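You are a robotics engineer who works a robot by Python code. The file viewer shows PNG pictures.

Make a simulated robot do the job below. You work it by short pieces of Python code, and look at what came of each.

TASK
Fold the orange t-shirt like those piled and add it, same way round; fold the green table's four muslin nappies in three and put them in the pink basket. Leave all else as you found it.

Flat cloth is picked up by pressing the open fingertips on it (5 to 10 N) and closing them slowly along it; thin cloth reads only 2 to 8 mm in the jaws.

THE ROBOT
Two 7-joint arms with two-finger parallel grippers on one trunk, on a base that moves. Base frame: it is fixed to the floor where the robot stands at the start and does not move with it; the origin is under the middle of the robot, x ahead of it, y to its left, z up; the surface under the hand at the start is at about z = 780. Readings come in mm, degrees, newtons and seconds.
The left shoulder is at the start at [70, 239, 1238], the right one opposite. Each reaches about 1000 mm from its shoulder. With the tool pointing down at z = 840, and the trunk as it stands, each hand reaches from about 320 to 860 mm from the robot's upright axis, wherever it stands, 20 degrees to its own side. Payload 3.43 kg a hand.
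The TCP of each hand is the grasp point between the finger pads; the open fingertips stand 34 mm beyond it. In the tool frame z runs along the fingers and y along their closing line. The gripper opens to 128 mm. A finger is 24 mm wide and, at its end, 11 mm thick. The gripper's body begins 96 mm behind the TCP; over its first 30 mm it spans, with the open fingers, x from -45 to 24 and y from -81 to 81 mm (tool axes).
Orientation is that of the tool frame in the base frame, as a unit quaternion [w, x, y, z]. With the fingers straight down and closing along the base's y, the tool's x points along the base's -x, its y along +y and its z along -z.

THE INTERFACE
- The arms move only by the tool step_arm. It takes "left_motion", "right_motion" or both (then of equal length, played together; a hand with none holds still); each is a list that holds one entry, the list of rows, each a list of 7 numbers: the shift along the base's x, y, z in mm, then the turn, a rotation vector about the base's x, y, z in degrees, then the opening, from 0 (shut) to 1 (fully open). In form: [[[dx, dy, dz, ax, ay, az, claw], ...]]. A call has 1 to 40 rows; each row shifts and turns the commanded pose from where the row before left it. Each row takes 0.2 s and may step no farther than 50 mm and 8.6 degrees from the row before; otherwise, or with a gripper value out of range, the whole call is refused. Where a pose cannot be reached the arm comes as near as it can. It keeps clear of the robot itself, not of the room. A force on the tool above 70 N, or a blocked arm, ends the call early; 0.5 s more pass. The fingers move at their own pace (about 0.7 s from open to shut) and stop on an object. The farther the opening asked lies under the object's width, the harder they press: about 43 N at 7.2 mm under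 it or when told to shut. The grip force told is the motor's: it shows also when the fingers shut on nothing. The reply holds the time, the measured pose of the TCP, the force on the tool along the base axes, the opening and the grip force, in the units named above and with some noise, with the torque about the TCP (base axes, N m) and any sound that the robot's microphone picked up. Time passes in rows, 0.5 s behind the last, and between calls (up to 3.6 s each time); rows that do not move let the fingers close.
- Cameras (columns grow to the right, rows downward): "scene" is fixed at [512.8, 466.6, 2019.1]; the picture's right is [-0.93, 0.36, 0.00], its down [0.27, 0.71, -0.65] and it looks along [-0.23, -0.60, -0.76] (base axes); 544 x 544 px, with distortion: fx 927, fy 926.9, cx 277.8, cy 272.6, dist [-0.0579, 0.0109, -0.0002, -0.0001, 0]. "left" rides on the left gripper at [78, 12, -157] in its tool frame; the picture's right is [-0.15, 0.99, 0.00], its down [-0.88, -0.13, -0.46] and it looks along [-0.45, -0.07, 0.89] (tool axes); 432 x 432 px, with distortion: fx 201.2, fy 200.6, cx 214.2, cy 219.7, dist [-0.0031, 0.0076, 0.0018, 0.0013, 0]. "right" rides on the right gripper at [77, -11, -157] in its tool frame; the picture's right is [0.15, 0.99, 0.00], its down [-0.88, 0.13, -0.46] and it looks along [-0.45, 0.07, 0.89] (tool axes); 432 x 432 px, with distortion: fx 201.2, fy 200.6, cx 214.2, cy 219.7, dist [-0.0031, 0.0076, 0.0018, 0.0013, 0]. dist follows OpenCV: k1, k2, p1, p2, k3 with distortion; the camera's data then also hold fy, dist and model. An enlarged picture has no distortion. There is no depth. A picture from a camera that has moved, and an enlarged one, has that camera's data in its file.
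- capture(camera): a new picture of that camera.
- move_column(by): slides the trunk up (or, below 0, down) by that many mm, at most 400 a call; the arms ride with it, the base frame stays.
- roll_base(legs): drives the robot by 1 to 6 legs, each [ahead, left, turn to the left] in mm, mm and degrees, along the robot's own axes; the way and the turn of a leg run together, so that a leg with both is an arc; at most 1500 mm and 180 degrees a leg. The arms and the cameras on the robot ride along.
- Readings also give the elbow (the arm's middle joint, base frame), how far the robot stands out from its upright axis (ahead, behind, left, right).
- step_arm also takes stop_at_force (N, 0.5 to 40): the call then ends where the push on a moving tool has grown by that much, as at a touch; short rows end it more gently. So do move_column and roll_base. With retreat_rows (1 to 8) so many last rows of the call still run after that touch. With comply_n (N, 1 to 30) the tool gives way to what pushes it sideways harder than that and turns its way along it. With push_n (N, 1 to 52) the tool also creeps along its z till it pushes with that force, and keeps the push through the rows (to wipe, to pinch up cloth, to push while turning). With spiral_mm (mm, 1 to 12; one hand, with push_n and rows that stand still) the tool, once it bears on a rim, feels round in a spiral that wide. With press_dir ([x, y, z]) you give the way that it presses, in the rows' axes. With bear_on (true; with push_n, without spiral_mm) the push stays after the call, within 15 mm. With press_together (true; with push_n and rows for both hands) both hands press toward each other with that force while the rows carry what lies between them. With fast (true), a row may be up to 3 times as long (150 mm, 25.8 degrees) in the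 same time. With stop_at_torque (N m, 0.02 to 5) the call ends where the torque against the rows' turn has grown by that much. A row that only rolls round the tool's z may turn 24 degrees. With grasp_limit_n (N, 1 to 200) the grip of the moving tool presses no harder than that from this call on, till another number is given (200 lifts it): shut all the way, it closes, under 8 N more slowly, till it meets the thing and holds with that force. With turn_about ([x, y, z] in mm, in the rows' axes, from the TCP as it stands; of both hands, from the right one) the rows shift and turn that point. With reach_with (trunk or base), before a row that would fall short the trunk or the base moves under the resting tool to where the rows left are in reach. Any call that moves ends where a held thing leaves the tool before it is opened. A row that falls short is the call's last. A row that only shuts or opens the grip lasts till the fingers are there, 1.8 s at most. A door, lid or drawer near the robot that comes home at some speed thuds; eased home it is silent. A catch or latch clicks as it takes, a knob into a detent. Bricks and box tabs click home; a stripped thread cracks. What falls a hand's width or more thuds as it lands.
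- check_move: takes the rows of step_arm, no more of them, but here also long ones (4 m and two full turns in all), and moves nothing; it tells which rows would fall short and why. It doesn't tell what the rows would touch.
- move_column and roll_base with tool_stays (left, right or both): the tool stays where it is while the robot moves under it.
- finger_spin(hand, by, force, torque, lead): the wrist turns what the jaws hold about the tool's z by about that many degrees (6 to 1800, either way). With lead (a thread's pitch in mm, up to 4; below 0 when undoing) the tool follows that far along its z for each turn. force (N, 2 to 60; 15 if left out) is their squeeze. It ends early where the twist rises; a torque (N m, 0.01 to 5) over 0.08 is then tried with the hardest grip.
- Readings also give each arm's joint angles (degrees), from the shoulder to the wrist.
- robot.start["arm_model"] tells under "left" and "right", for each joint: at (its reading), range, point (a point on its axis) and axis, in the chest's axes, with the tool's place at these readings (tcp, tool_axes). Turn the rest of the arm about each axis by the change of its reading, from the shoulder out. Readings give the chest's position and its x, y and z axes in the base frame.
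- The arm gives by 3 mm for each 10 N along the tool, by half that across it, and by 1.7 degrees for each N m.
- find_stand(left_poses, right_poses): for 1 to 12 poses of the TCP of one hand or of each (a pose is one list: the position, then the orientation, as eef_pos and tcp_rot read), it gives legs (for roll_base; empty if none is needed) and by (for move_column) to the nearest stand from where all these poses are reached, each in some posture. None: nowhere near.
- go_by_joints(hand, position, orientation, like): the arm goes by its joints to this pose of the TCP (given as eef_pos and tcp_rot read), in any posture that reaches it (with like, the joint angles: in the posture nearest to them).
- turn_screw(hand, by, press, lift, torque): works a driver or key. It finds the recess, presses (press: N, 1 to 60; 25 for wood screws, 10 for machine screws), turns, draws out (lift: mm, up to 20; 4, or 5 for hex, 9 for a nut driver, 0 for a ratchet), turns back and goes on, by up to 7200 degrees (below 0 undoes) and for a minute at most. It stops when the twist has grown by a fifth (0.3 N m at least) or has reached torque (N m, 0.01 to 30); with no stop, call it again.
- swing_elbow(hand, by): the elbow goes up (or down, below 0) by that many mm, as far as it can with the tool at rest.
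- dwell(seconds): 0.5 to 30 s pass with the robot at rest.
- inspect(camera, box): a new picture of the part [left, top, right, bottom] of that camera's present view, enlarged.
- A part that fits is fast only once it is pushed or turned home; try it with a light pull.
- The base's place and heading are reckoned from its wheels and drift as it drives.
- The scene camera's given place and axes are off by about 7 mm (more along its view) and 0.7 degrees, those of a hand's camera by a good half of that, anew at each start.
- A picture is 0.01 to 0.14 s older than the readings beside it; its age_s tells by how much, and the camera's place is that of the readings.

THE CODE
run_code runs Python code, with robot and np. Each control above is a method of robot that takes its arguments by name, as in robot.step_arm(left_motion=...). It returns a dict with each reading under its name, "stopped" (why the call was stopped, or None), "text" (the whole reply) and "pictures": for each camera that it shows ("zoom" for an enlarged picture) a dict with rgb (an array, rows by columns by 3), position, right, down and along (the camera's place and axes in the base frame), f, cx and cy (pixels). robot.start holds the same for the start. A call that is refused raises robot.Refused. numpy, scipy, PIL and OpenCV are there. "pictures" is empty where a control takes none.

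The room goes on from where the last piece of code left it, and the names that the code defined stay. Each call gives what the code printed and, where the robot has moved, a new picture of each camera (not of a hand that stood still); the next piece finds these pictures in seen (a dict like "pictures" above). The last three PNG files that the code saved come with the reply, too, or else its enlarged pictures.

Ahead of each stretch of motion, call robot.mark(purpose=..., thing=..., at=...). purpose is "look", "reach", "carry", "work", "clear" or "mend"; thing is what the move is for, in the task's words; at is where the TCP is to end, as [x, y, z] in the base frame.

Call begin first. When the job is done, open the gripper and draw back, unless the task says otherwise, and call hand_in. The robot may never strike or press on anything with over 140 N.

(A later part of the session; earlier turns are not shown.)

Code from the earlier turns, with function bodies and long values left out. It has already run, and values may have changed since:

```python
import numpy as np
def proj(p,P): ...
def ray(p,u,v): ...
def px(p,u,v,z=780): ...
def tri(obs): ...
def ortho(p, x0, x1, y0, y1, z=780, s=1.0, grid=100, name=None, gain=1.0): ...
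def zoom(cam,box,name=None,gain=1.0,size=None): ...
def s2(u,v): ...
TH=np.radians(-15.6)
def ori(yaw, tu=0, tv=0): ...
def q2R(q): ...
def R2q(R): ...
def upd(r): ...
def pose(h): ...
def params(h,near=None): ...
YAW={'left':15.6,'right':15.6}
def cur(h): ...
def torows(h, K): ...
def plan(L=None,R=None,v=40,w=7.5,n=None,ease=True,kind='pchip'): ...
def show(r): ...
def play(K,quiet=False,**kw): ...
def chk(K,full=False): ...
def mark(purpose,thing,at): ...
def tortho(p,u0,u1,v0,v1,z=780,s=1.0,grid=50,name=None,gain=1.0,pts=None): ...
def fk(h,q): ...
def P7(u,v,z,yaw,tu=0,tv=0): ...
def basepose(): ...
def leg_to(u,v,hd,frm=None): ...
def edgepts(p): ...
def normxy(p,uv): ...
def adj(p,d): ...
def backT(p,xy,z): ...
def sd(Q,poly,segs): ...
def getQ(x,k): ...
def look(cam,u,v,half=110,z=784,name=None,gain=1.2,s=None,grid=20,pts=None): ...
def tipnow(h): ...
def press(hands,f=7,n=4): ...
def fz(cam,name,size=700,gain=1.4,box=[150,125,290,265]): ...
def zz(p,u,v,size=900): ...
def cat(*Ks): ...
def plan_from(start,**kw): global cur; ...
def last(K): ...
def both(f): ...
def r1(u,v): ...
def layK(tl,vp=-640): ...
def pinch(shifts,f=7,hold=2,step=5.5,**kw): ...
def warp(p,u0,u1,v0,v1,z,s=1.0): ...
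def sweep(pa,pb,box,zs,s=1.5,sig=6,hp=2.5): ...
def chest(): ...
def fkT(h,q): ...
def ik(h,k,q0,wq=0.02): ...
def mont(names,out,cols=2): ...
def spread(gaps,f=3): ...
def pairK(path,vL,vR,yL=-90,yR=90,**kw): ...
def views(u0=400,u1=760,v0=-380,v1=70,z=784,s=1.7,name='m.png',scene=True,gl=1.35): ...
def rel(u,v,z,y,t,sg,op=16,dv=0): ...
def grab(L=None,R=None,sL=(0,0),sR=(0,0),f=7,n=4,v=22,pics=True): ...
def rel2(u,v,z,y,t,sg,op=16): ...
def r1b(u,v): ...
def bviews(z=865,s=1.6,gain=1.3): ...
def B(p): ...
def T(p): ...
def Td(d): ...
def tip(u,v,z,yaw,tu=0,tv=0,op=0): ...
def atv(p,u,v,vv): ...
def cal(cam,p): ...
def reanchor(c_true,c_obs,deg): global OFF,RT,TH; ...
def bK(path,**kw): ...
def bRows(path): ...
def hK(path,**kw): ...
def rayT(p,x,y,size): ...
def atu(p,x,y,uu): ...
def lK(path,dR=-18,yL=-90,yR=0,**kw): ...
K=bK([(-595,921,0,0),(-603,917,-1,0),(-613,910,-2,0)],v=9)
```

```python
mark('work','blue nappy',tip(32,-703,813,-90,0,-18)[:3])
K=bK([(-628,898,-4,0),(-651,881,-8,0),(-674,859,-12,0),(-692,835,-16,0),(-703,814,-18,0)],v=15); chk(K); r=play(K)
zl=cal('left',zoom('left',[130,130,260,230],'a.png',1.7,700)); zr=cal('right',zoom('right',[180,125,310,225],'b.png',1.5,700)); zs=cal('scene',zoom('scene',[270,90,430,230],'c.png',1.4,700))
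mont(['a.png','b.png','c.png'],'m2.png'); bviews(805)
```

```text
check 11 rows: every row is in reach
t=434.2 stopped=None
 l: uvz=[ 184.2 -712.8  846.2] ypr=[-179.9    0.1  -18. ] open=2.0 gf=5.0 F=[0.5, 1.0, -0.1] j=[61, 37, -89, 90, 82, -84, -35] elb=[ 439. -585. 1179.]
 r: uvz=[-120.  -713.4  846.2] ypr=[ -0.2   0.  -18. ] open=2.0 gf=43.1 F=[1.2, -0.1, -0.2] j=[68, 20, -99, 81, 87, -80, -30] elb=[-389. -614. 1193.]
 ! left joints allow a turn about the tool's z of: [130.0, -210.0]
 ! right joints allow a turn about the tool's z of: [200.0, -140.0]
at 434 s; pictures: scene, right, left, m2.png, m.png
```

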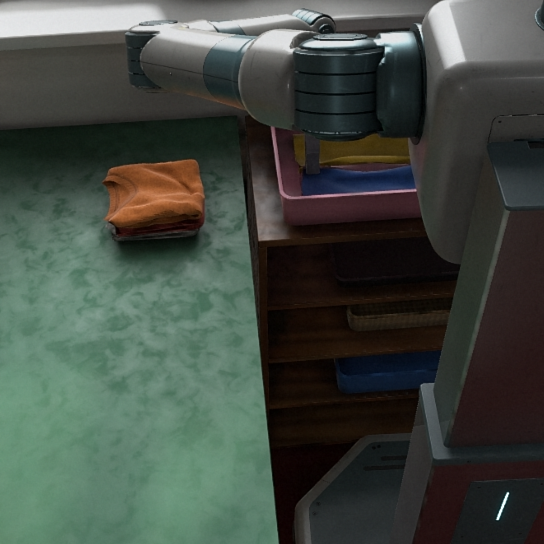

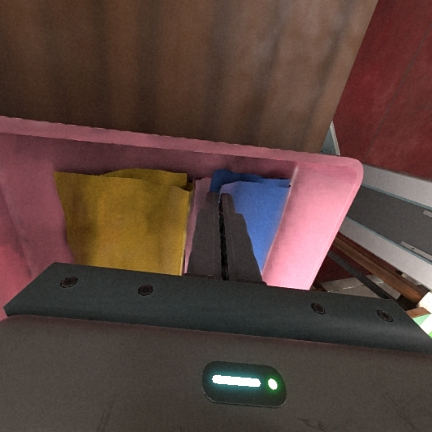

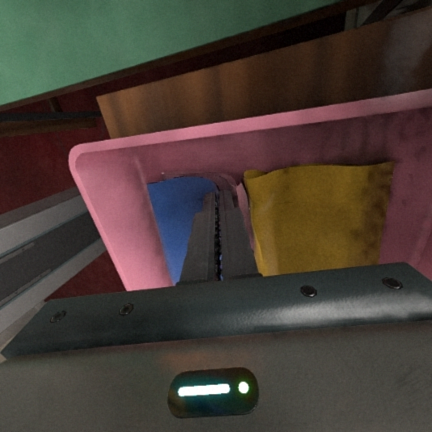

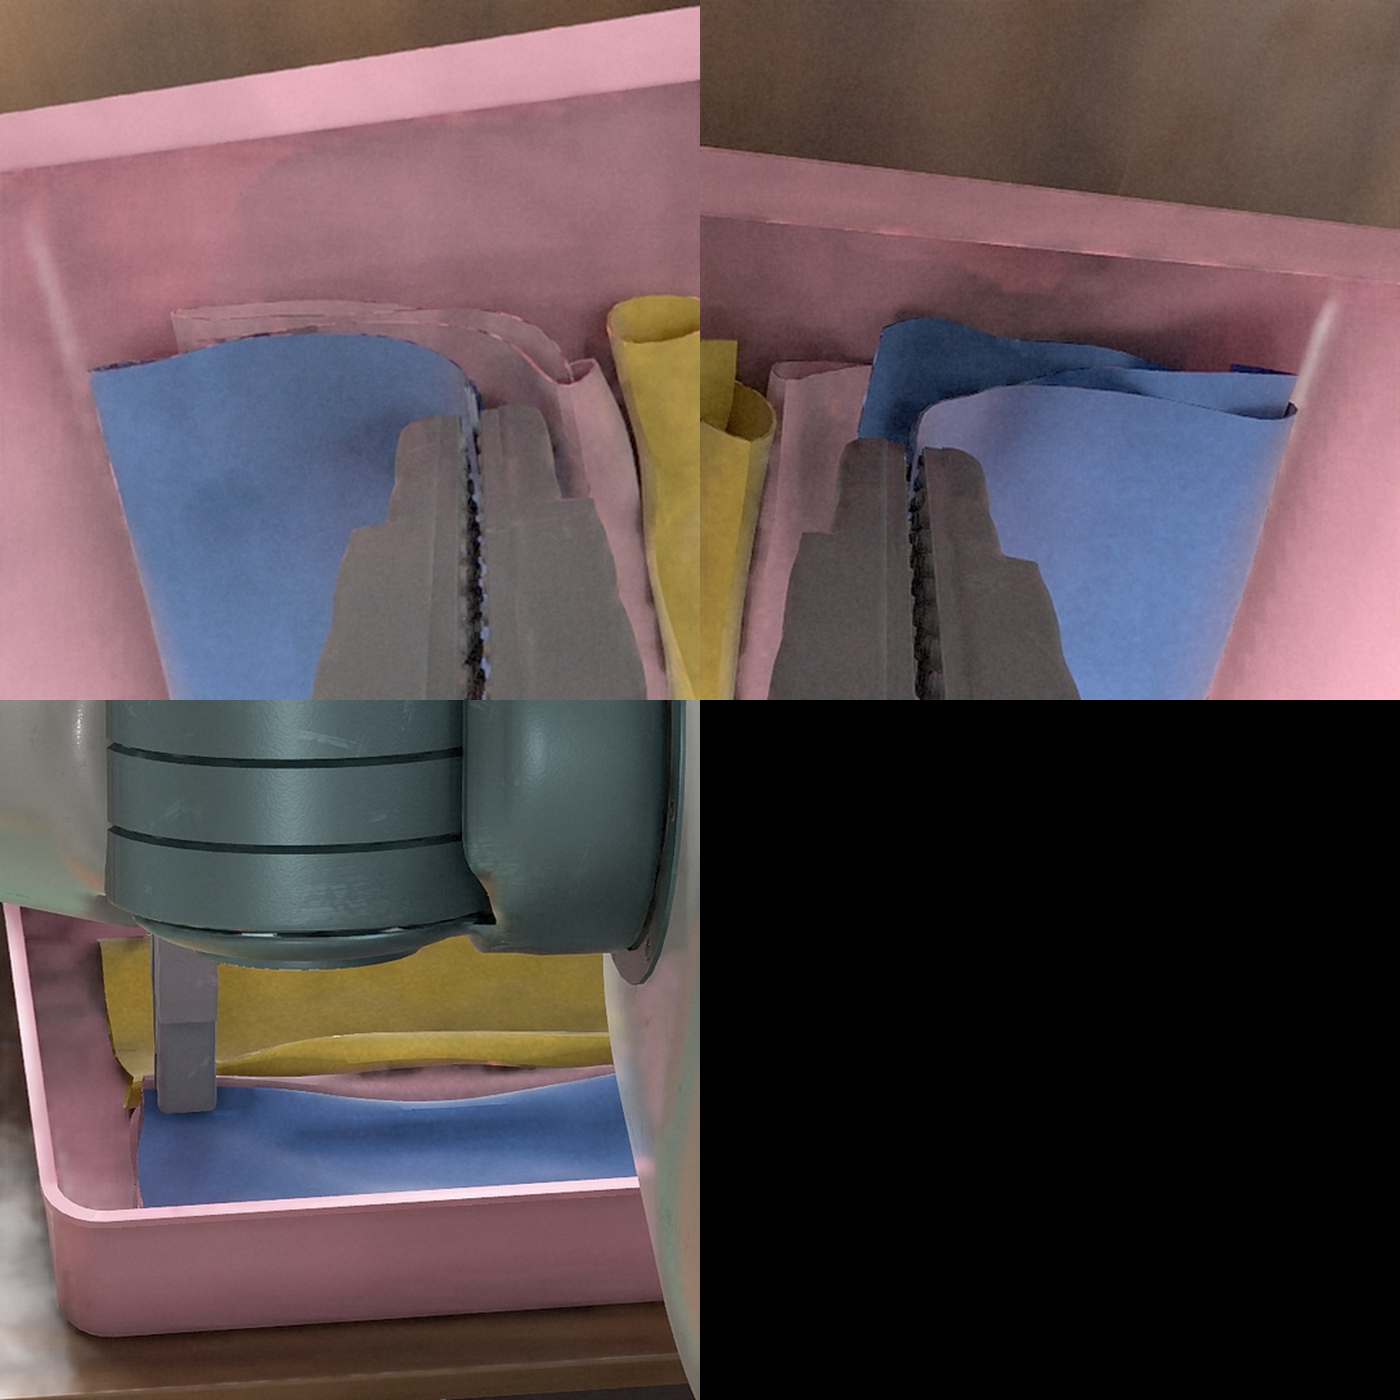

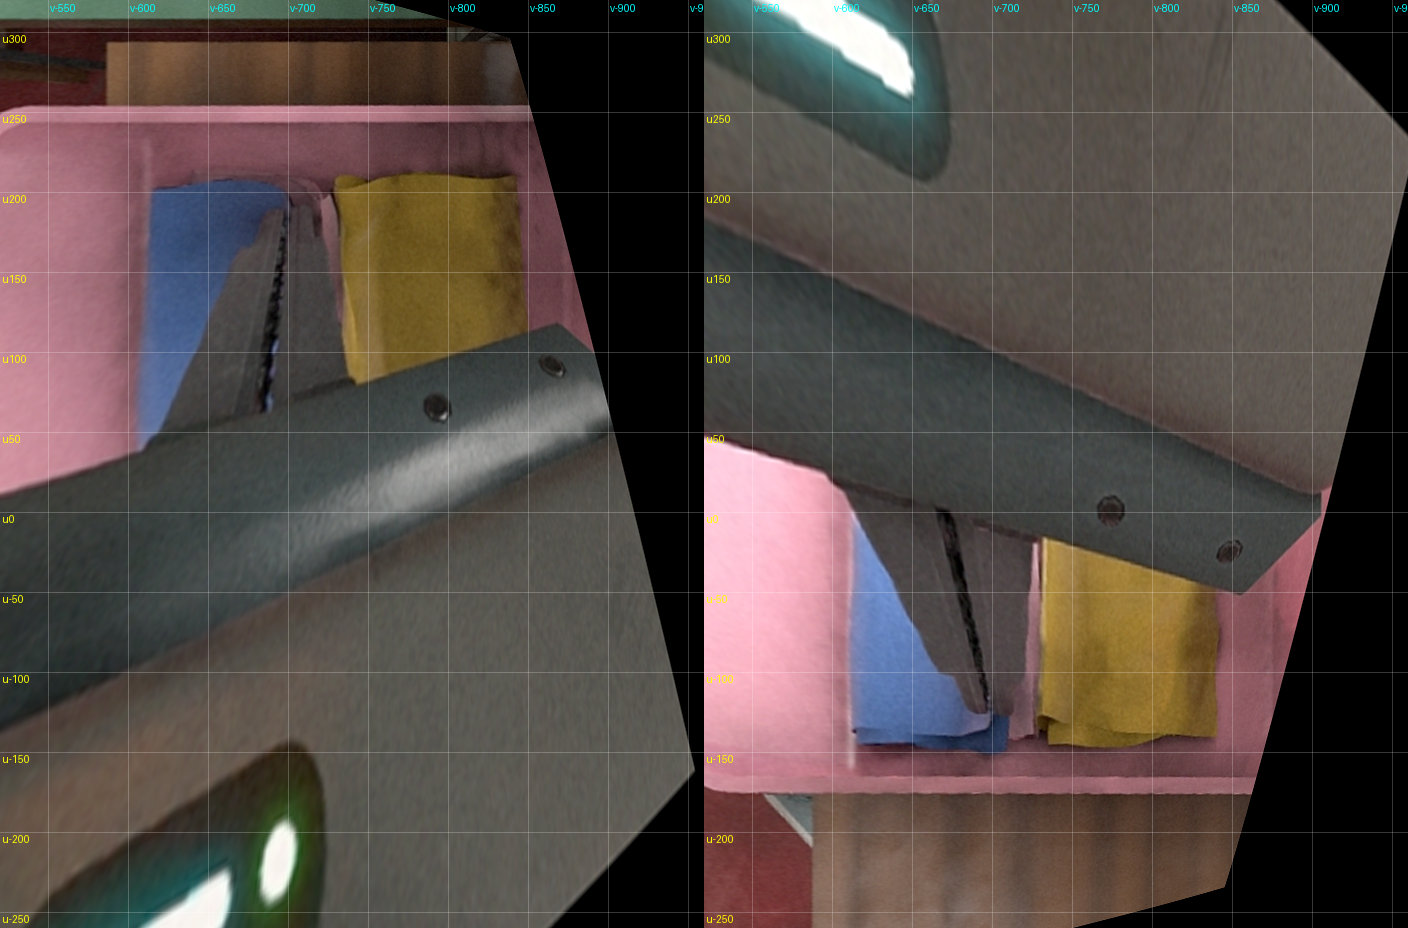

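```python
K={'left':np.array([tip(184.5+d,v,z,-180,0,t,0) for d,v,z,t in ((1.5,-704,813,-19),(3,-705,812,-20),(4.5,-706,811,-21))]),'right':np.array([tip(-120-d,v,z,0,0,t,0) for d,v,z,t in ((1.5,-704,813,-19),(3,-705,812,-20),(4.5,-706,811,-21))])}
r=play(K,stop_at_force=4)
zl=cal('left',zoom('left',[130,130,260,230],'a.png',1.7,700)); zr=cal('right',zoom('right',[180,125,310,225],'b.png',1.5,700)); zs=cal('scene',zoom('scene',[270,90,430,230],'c.png',1.4,700))
mont(['a.png','b.png','c.png'],'m2.png')
print([fkT(h,r[h+'_joint angles'])[2][-2:].round() for h in ('left','right')])
```

```text
t=435.3 stopped=None
 l: uvz=[ 189.7 -718.4  842.3] ypr=[-179.8    0.1  -20.9] open=2.0 gf=5.1 F=[-0.6, 1.8, -1.1] j=[61, 36, -88, 85, 84, -86, -38] elb=[ 430. -588. 1177.]
 r: uvz=[-124.  -718.1  842.3] ypr=[ -0.   -0.4 -21.3] open=2.0 gf=43.0 F=[2.9, -0.9, -0.7] j=[68, 18, -100, 76, 91, -81, -35] elb=[-381. -617. 1192.]
 ! left joints allow a turn about the tool's z of: [130.0, -210.0]
 ! right joints allow a turn about the tool's z of: [210.0, -130.0]
[array([[ 192., -799., 1065.],
       [ 192., -780., 1013.]]), array([[-124., -801., 1065.],
       [-124., -781., 1014.]])]
at 435 s; pictures: scene, right, left, m2.png
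```

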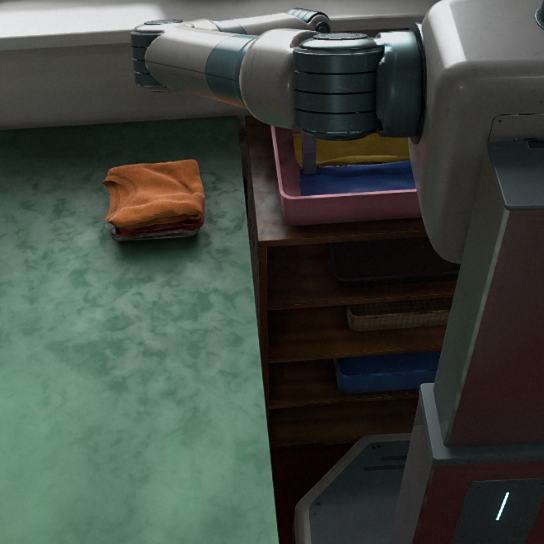

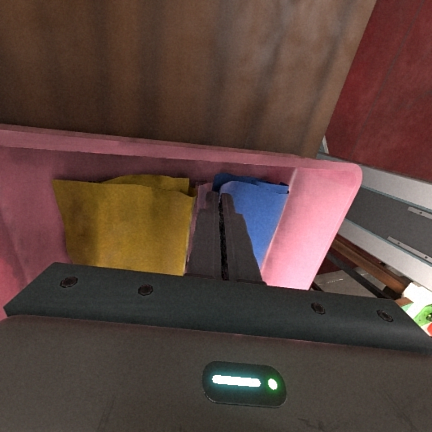

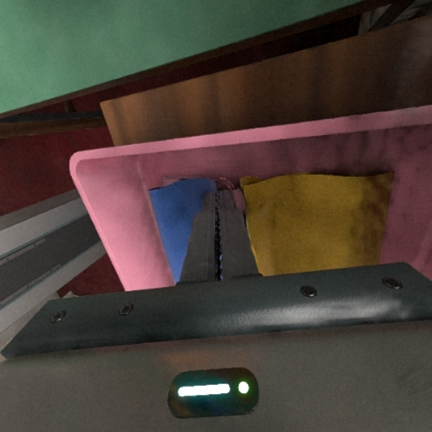

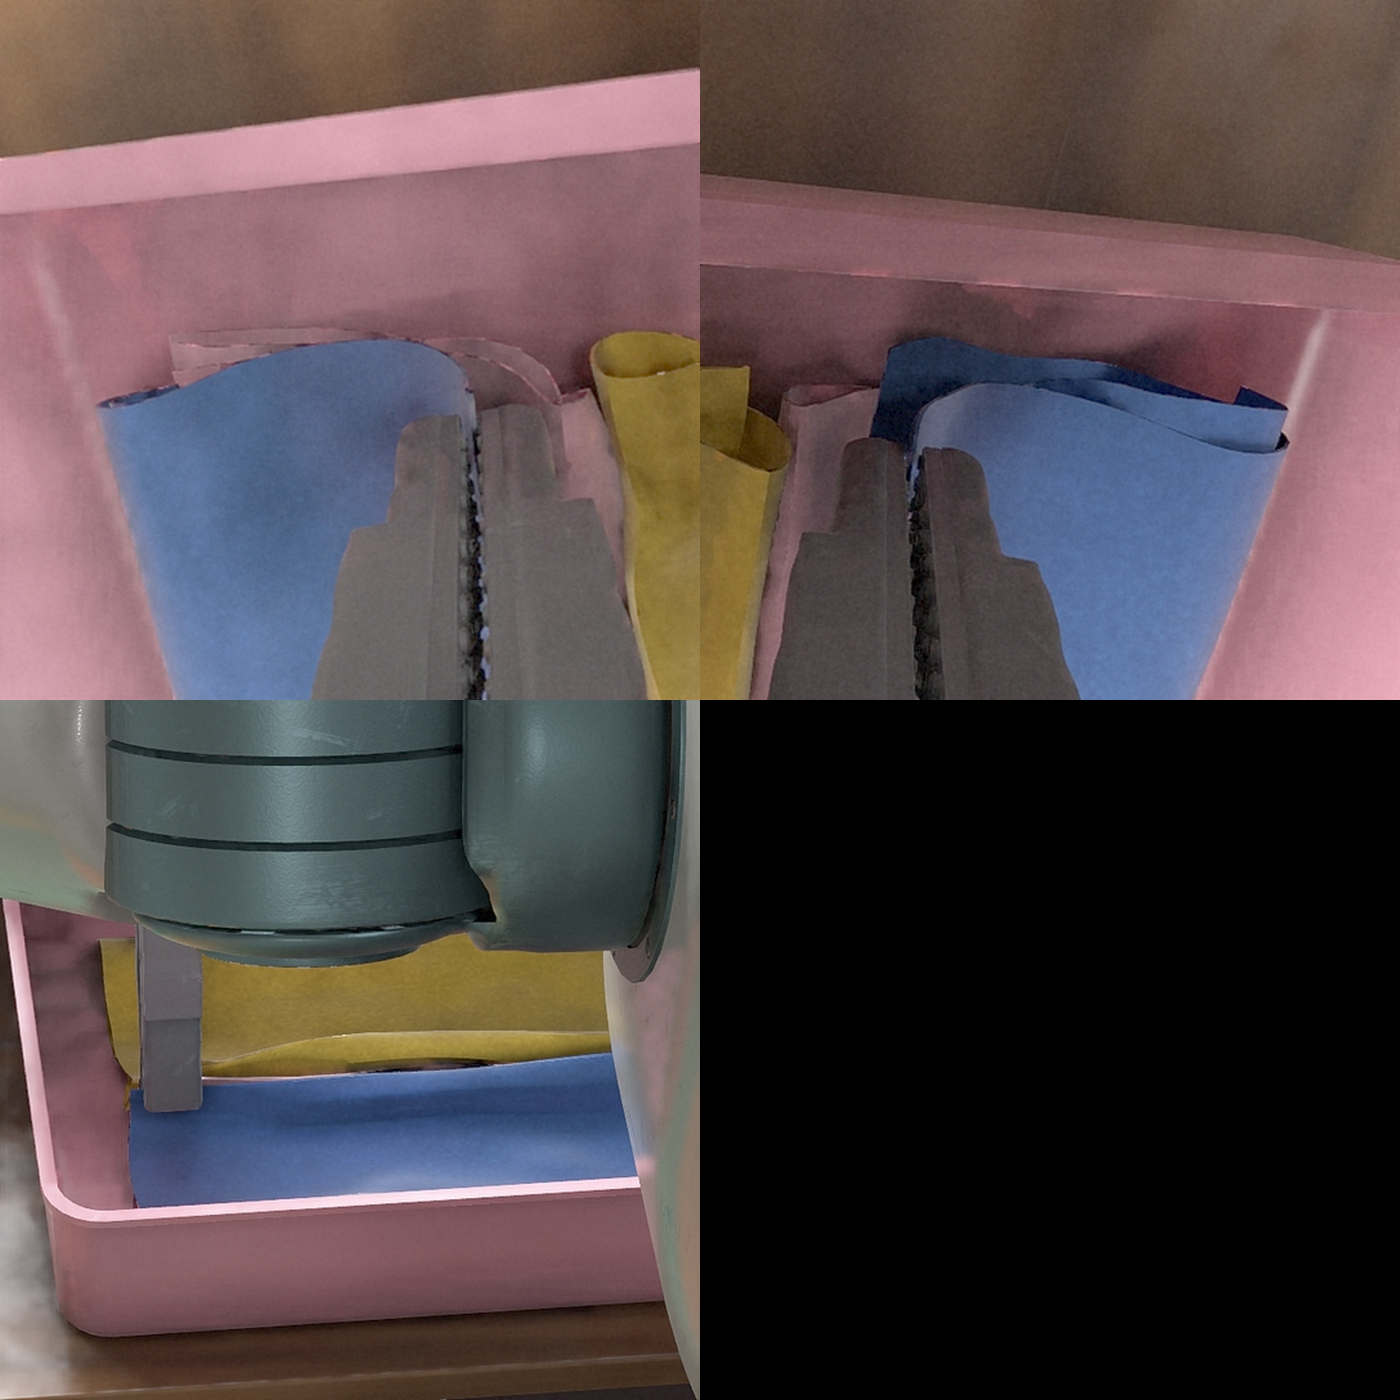

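```python
uL_,uR_=189,-124
mark('clear','blue nappy',tip(32,-680,960,-90,0,3)[:3])
K0=bRows([(-706,812,-21,16),(-707,814,-20,16),(-710,816,-19,16),(-719,823,-16,16),(-730,838,-10,16)])
K1=plan_from(last(K0),L=[tip(uL_,v,z,-180,0,t,20) for v,z,t in ((-730,890,-2),(-715,965,4))],R=[tip(uR_,v,z,0,0,t,20) for v,z,t in ((-730,890,-2),(-715,965,4))],v=34)
r=play(cat(K0,K1))
bviews(803)
zoom('left',[110,120,310,290],'a.png',1.6,700); zoom('right',[130,120,330,290],'b.png',1.5,700); zoom('scene',[270,90,430,230],'c.png',1.4,700)
mont(['a.png','b.png','c.png'],'m2.png')
```

```text
t=437.9 stopped=None
 l: uvz=[ 189.5 -713.   999.1] ypr=[-180.2    0.1    4. ] open=20.1 gf=0.1 F=[-0.3, -0.8, 0.4] j=[71, 48, -85, 120, 71, -87, -16] elb=[ 503. -566. 1255.]
 r: uvz=[-124.1 -712.7  999.4] ypr=[0.1 0.3 4. ] open=20.1 gf=0.0 F=[-0.4, -0.8, 0.2] j=[82, 28, -98, 112, 74, -82, -6] elb=[-449. -618. 1292.]
 ! left joints allow a turn about the tool's z of: [160.0, -200.0]
 ! right joints allow a turn about the tool's z of: [190.0, -170.0]
at 438 s; pictures: scene, right, left, m.png, m2.png
```

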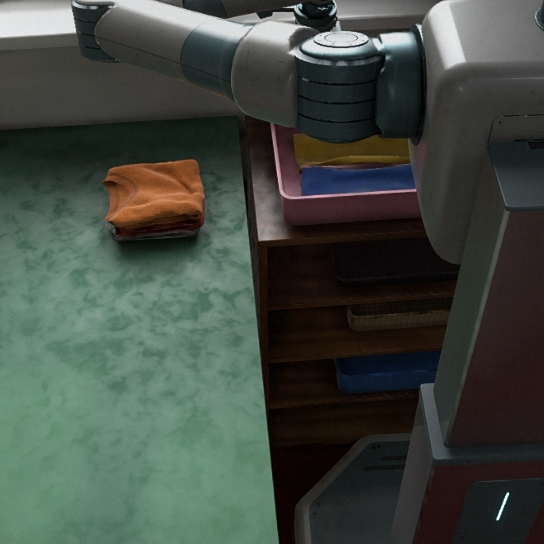

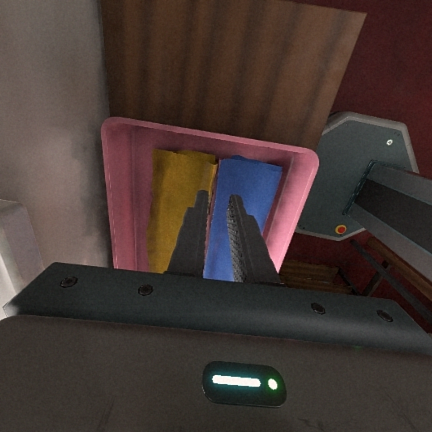

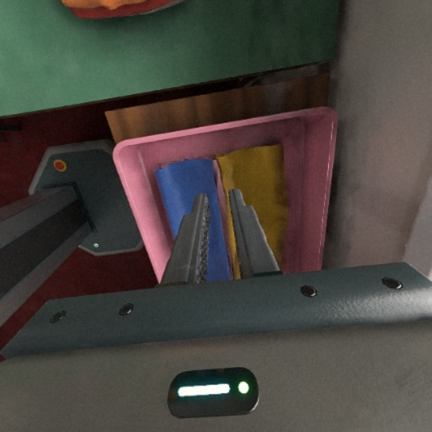

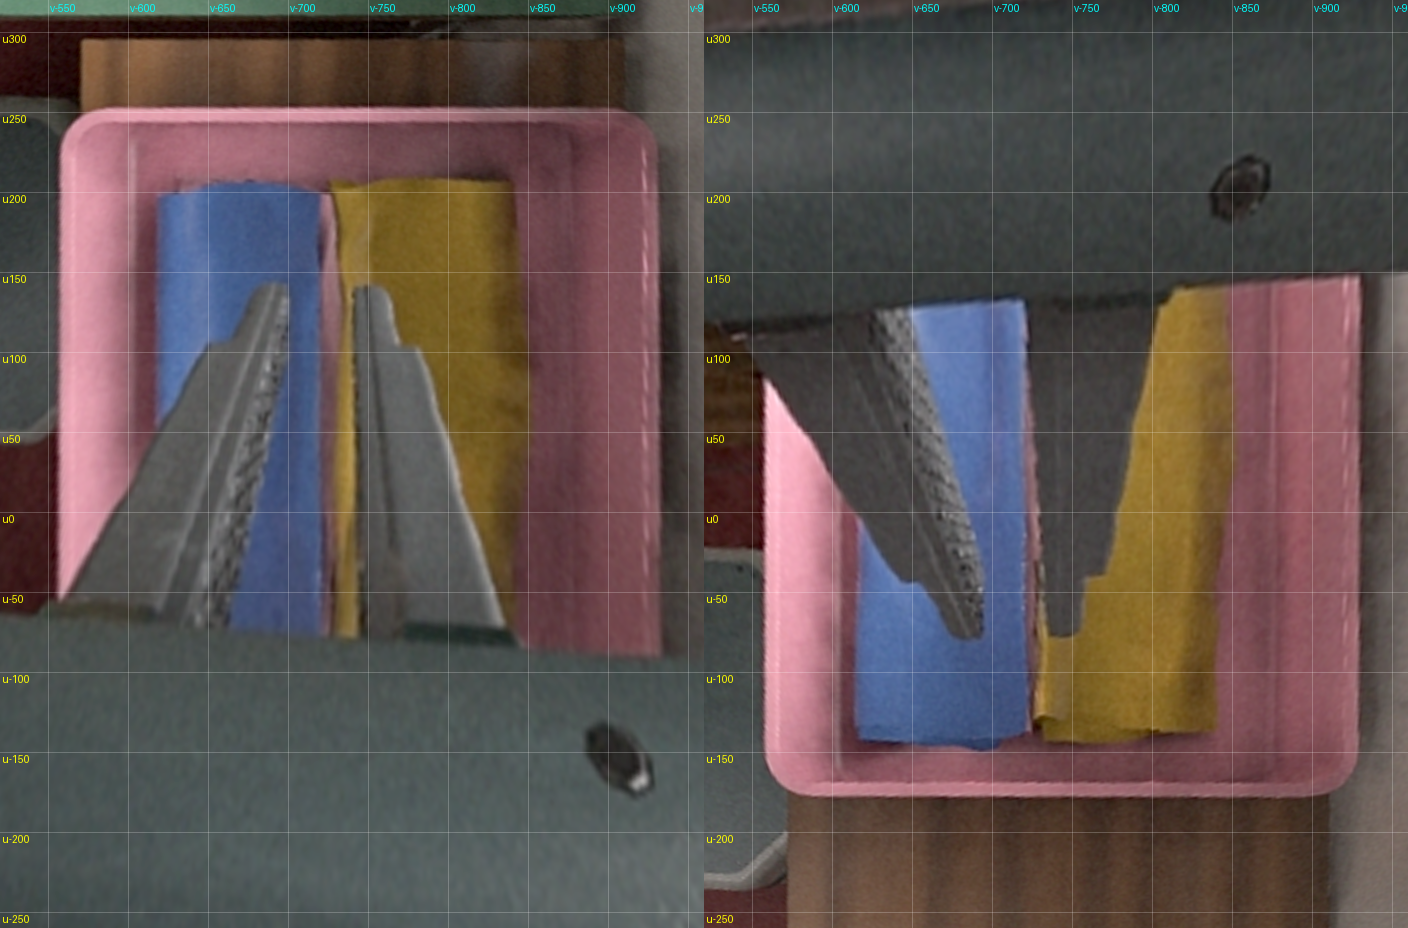

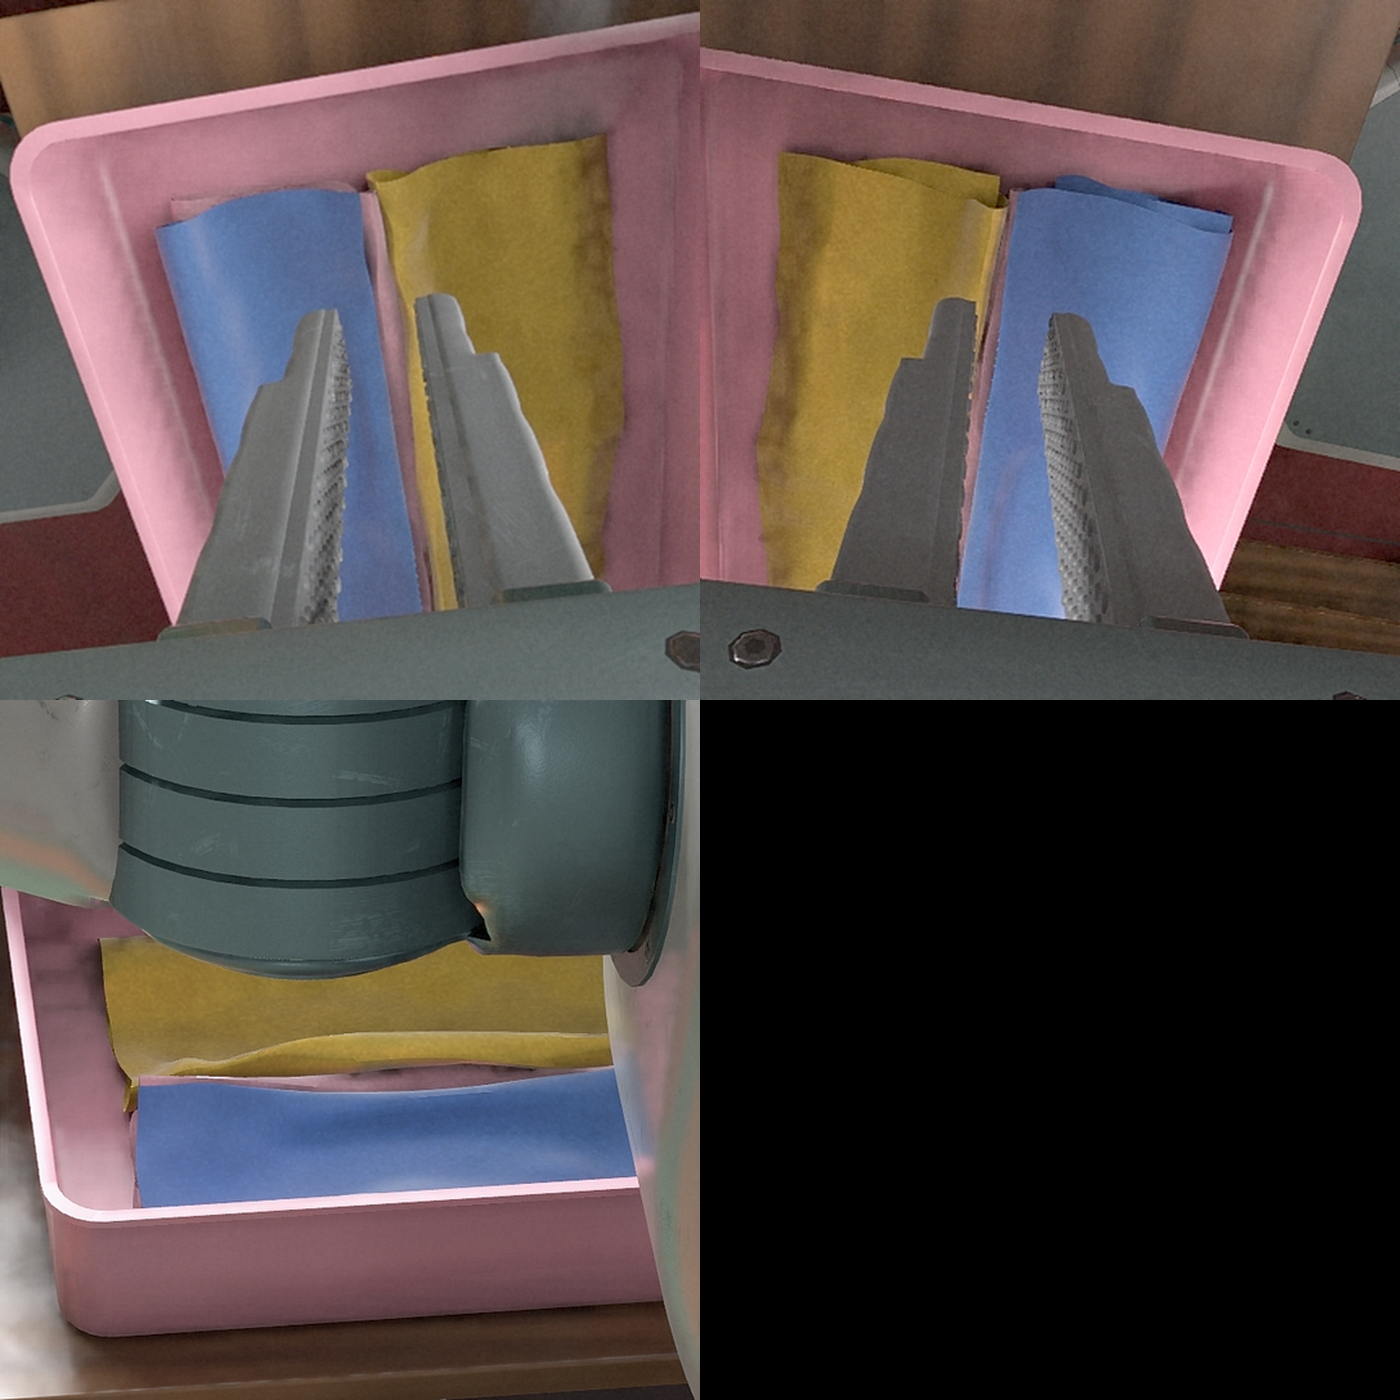

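```python
zr=cal('right',zoom('right',[280,160,432,330],'a.png',2.0,700)); zl=cal('left',zoom('left',[0,60,170,330],'b.png',2.2,700))
pr=cal('right',robot.capture(camera='right')['pictures']['right']); pl=cal('left',robot.capture(camera='left')['pictures']['left'])
tortho(pr,-500,700,-400,800,z=0,s=0.58,grid=100,name='c.png',gain=2.0); tortho(pl,-500,700,-400,800,z=0,s=0.58,grid=100,name='d.png',gain=2.2)
mont(['a.png','b.png','c.png','d.png'],'m.png'); print(T([0,0,0]).round(),np.degrees(TH))
```

```text
[1. 4. 0.] -17.3
at 438 s; pictures: m.png
```

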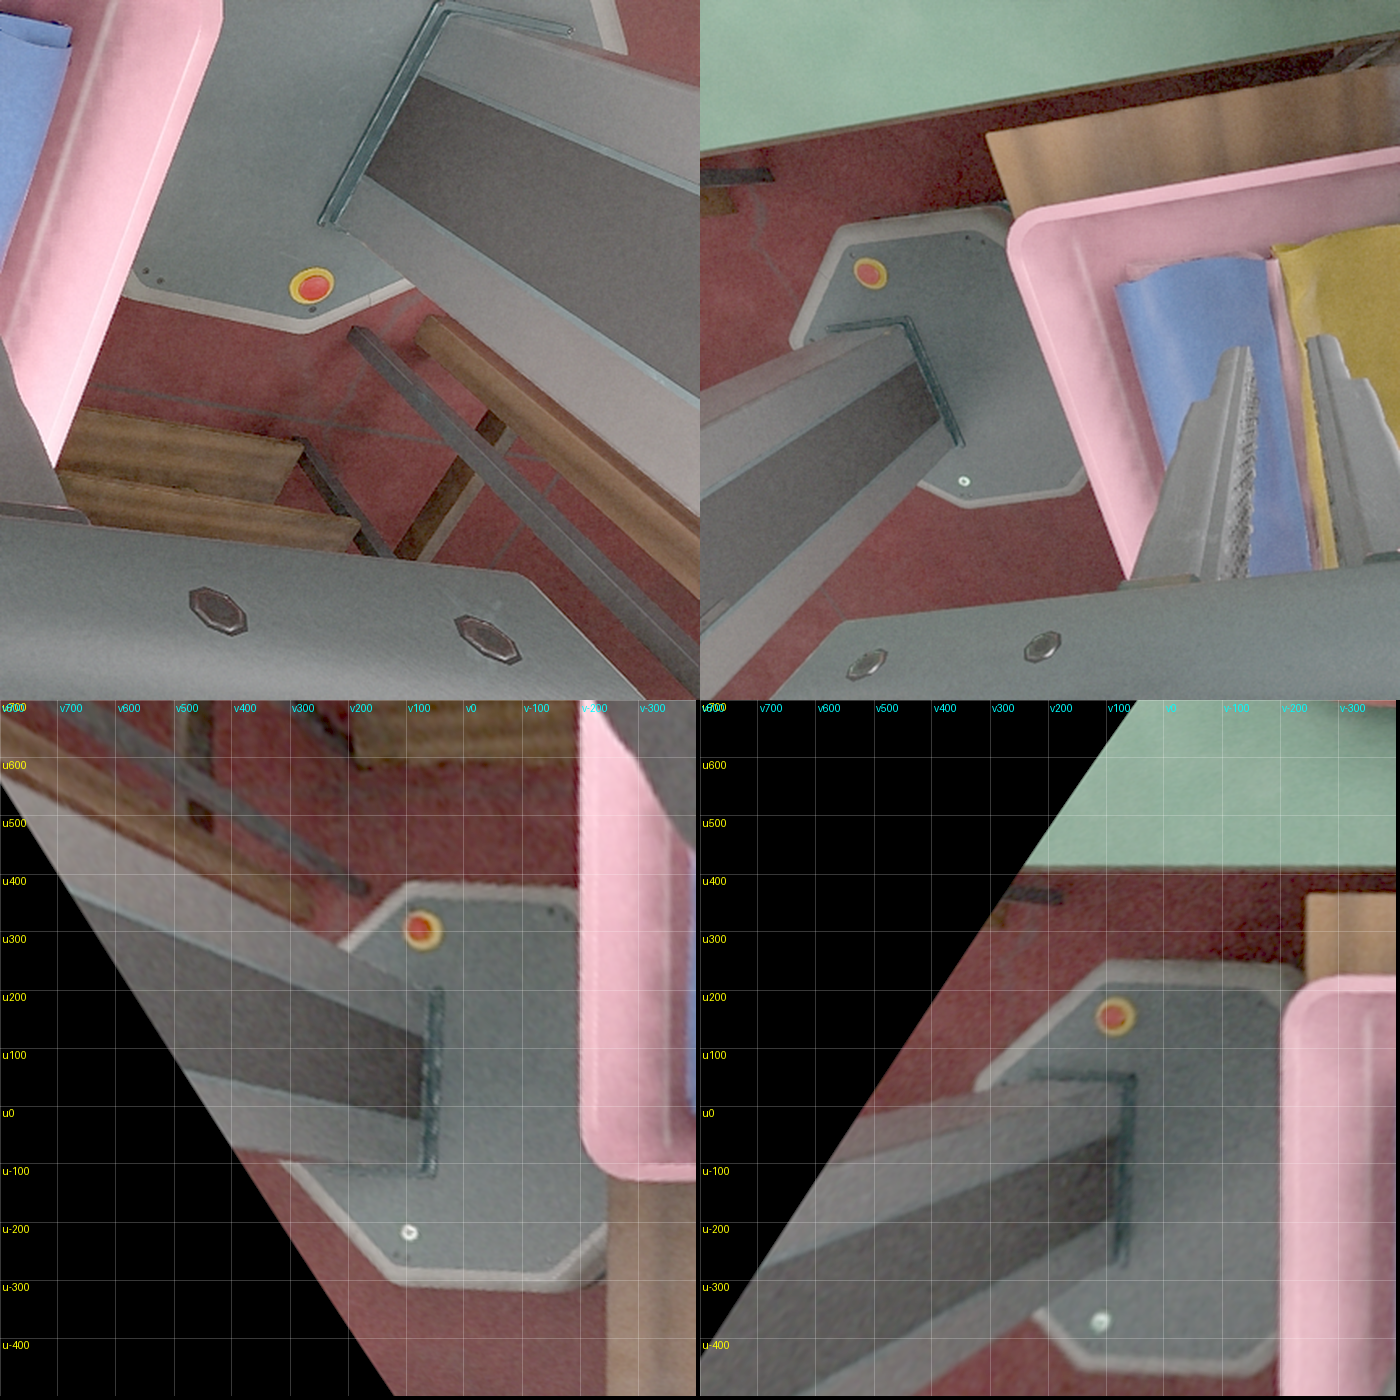

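```python
mark('reach','white nappy',tip(585,15,965,0,0)[:3])
l1=leg_to(-10,-150,-18); l2=leg_to(48,-8,1.5,frm=(-10,-150,-18)); print(l1,l2)
b0=basepose()
r=upd(robot.roll_base(legs=[l1,l2])); d=basepose()[2]-b0[2]
for h in YAW: YAW[h]+=d
show(r); print(basepose())
for c in ('left','right'):
    tortho(cal(c,robot.capture(camera=c)['pictures'][c]),250,1100,-400,450,z=780,s=0.82,name=f'v_{c}.png',gain=1.2)
mont(['v_left.png','v_right.png'],'m.png')
```

```text
[-22.702826437352098, 21.34999786053783, 74.8] [37.20312108300253, 149.57391042484818, 19.5]
t=443.3 stopped=None
 l: uvz=[550.9 253.8 999.2] ypr=[-84.1  -4.   -0.2] open=20.1 gf=0.1 F=[0.3, -0.3, 0.9] j=[71, 48, -85, 120, 71, -87, -16] elb=[ 372.  551. 1255.]
 r: uvz=[584.  -57.9 999.4] ypr=[96.2 -4.  -0.1] open=20.1 gf=0.1 F=[0.6, -0.1, 0.6] j=[82, 28, -98, 112, 74, -82, -6] elb=[ 525. -390. 1292.]
[42.5875137  -4.03498732  3.4       ]
at 443 s; pictures: scene, right, left, m.png
```

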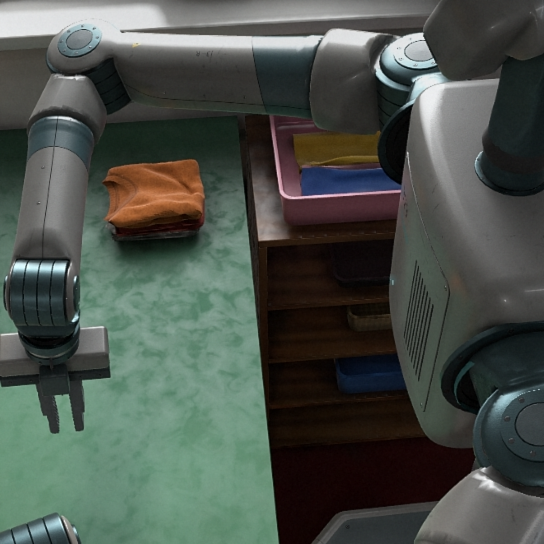

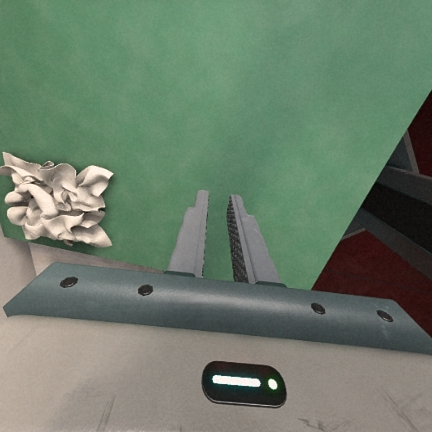

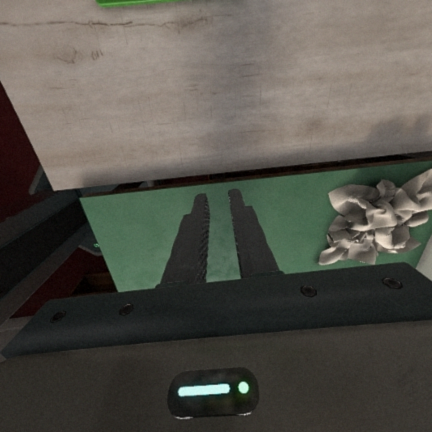

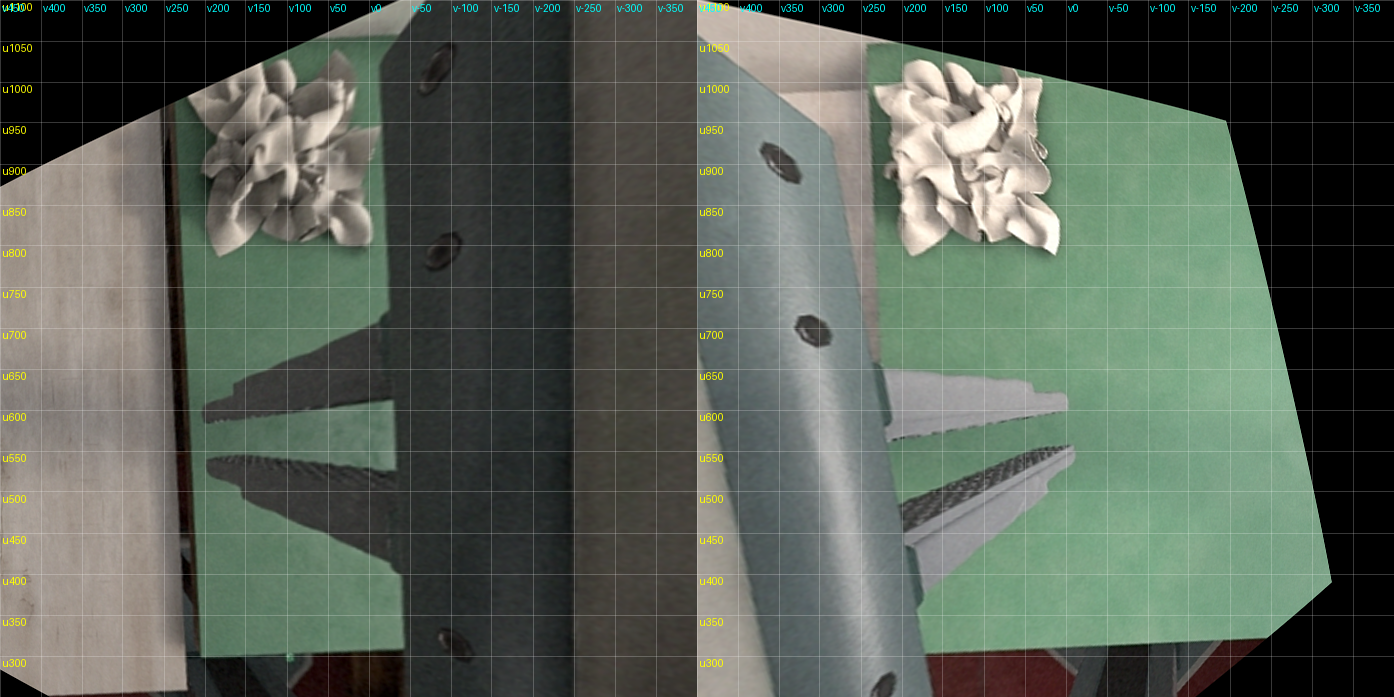

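```python
reanchor((311,190),(299,205),2.6); print(basepose(),tipnow('left'),tipnow('right'))
zl,_=look('left',880,65,135,783,'a.png',1.15,s=2.6,grid=20); zr,_=look('right',880,65,135,783,'b.png',0.9,s=2.6,grid=20)
zl2=cal('left',zoom('left',[305,170,415,280],'c.png',1.2,700)); zr2=cal('right',zoom('right',[25,150,135,260],'d.png',0.9,700))
mont(['a.png','b.png','c.png','d.png'],'m.png'); print(T(zl['position']),T(zr['position']))
```

```text
[45.36902081 -7.18816382  0.8       ] [567.24541396 227.35092396 965.28334642] [586.16450627 -85.58149042 965.48435004]
[ 559.21164751  303.27346216 1154.43855812] [ 590.557901   -161.75180969 1156.30638873]
at 443 s; pictures: m.png
```

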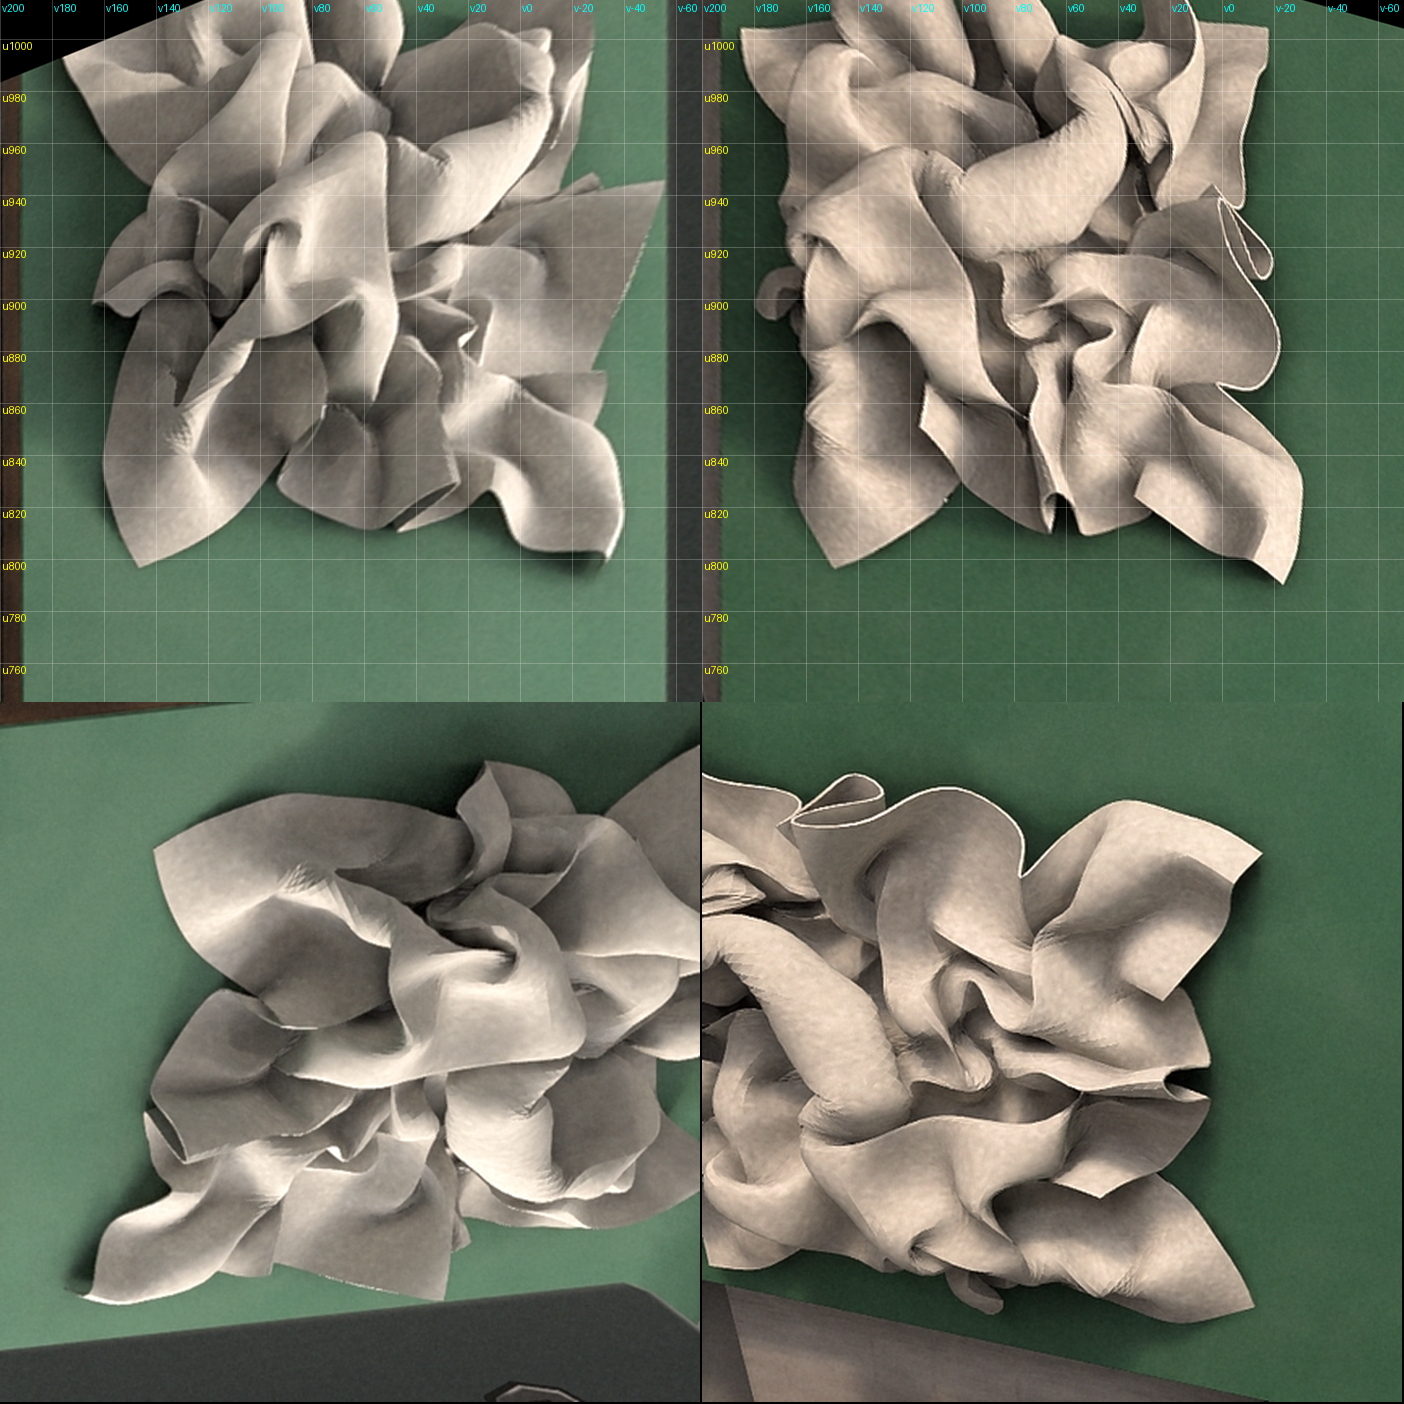

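```python
mark('reach','white nappy',tip(805,-12,785,90,-3,-3)[:3])
K=plan(L=[tip(690,190,905,-42,-6,3,28),tip(790,158,840,5,-8,5,34)],R=[tip(700,-50,900,92,-5,-2,28),tip(798,-14,832,90,-5,-4,36)],v=36,w=8)
c=chk(K)
if 'every row' in c['text']:
    r=play(K)
    zl3,_=look('left',825,135,55,783,'a.png',1.2,s=6.3,grid=10); zr3,_=look('right',820,-5,55,783,'b.png',0.9,s=6.3,grid=10)
    zl4=cal('left',fz('left','c.png',700,1.2,[130,130,290,290])); zr4=cal('right',fz('right','d.png',700,0.9,[140,130,300,290]))
    mont(['a.png','b.png','c.png','d.png'],'m.png'); print(T(zl3['position']),T(zr3['position']))
```

```text
check 14 rows: every row is in reach
t=446.7 stopped=None
 l: uvz=[785.1 162.  872.8] ypr=[ 5.  -7.7  4.9] open=34.7 gf=0.1 F=[0.3, 0.2, 0.8] j=[61, 22, -73, 64, 63, -74, 44] elb=[ 471.  368. 1165.]
 r: uvz=[795.8 -15.5 865.6] ypr=[90.  -4.7 -3.9] open=34.7 gf=0.0 F=[0.2, -0.4, 0.4] j=[71, 4, -95, 46, 79, -66, -44] elb=[ 523. -237. 1210.]
 ! left joints allow a turn about the tool's z of: [220.0, -170.0]
 ! right joints allow a turn about the tool's z of: [220.0, -120.0]
[ 687.7195182   178.30588938 1015.27543376] [ 796.09095917 -103.1254754  1016.51752355]
at 447 s; pictures: scene, right, left, m.png
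```

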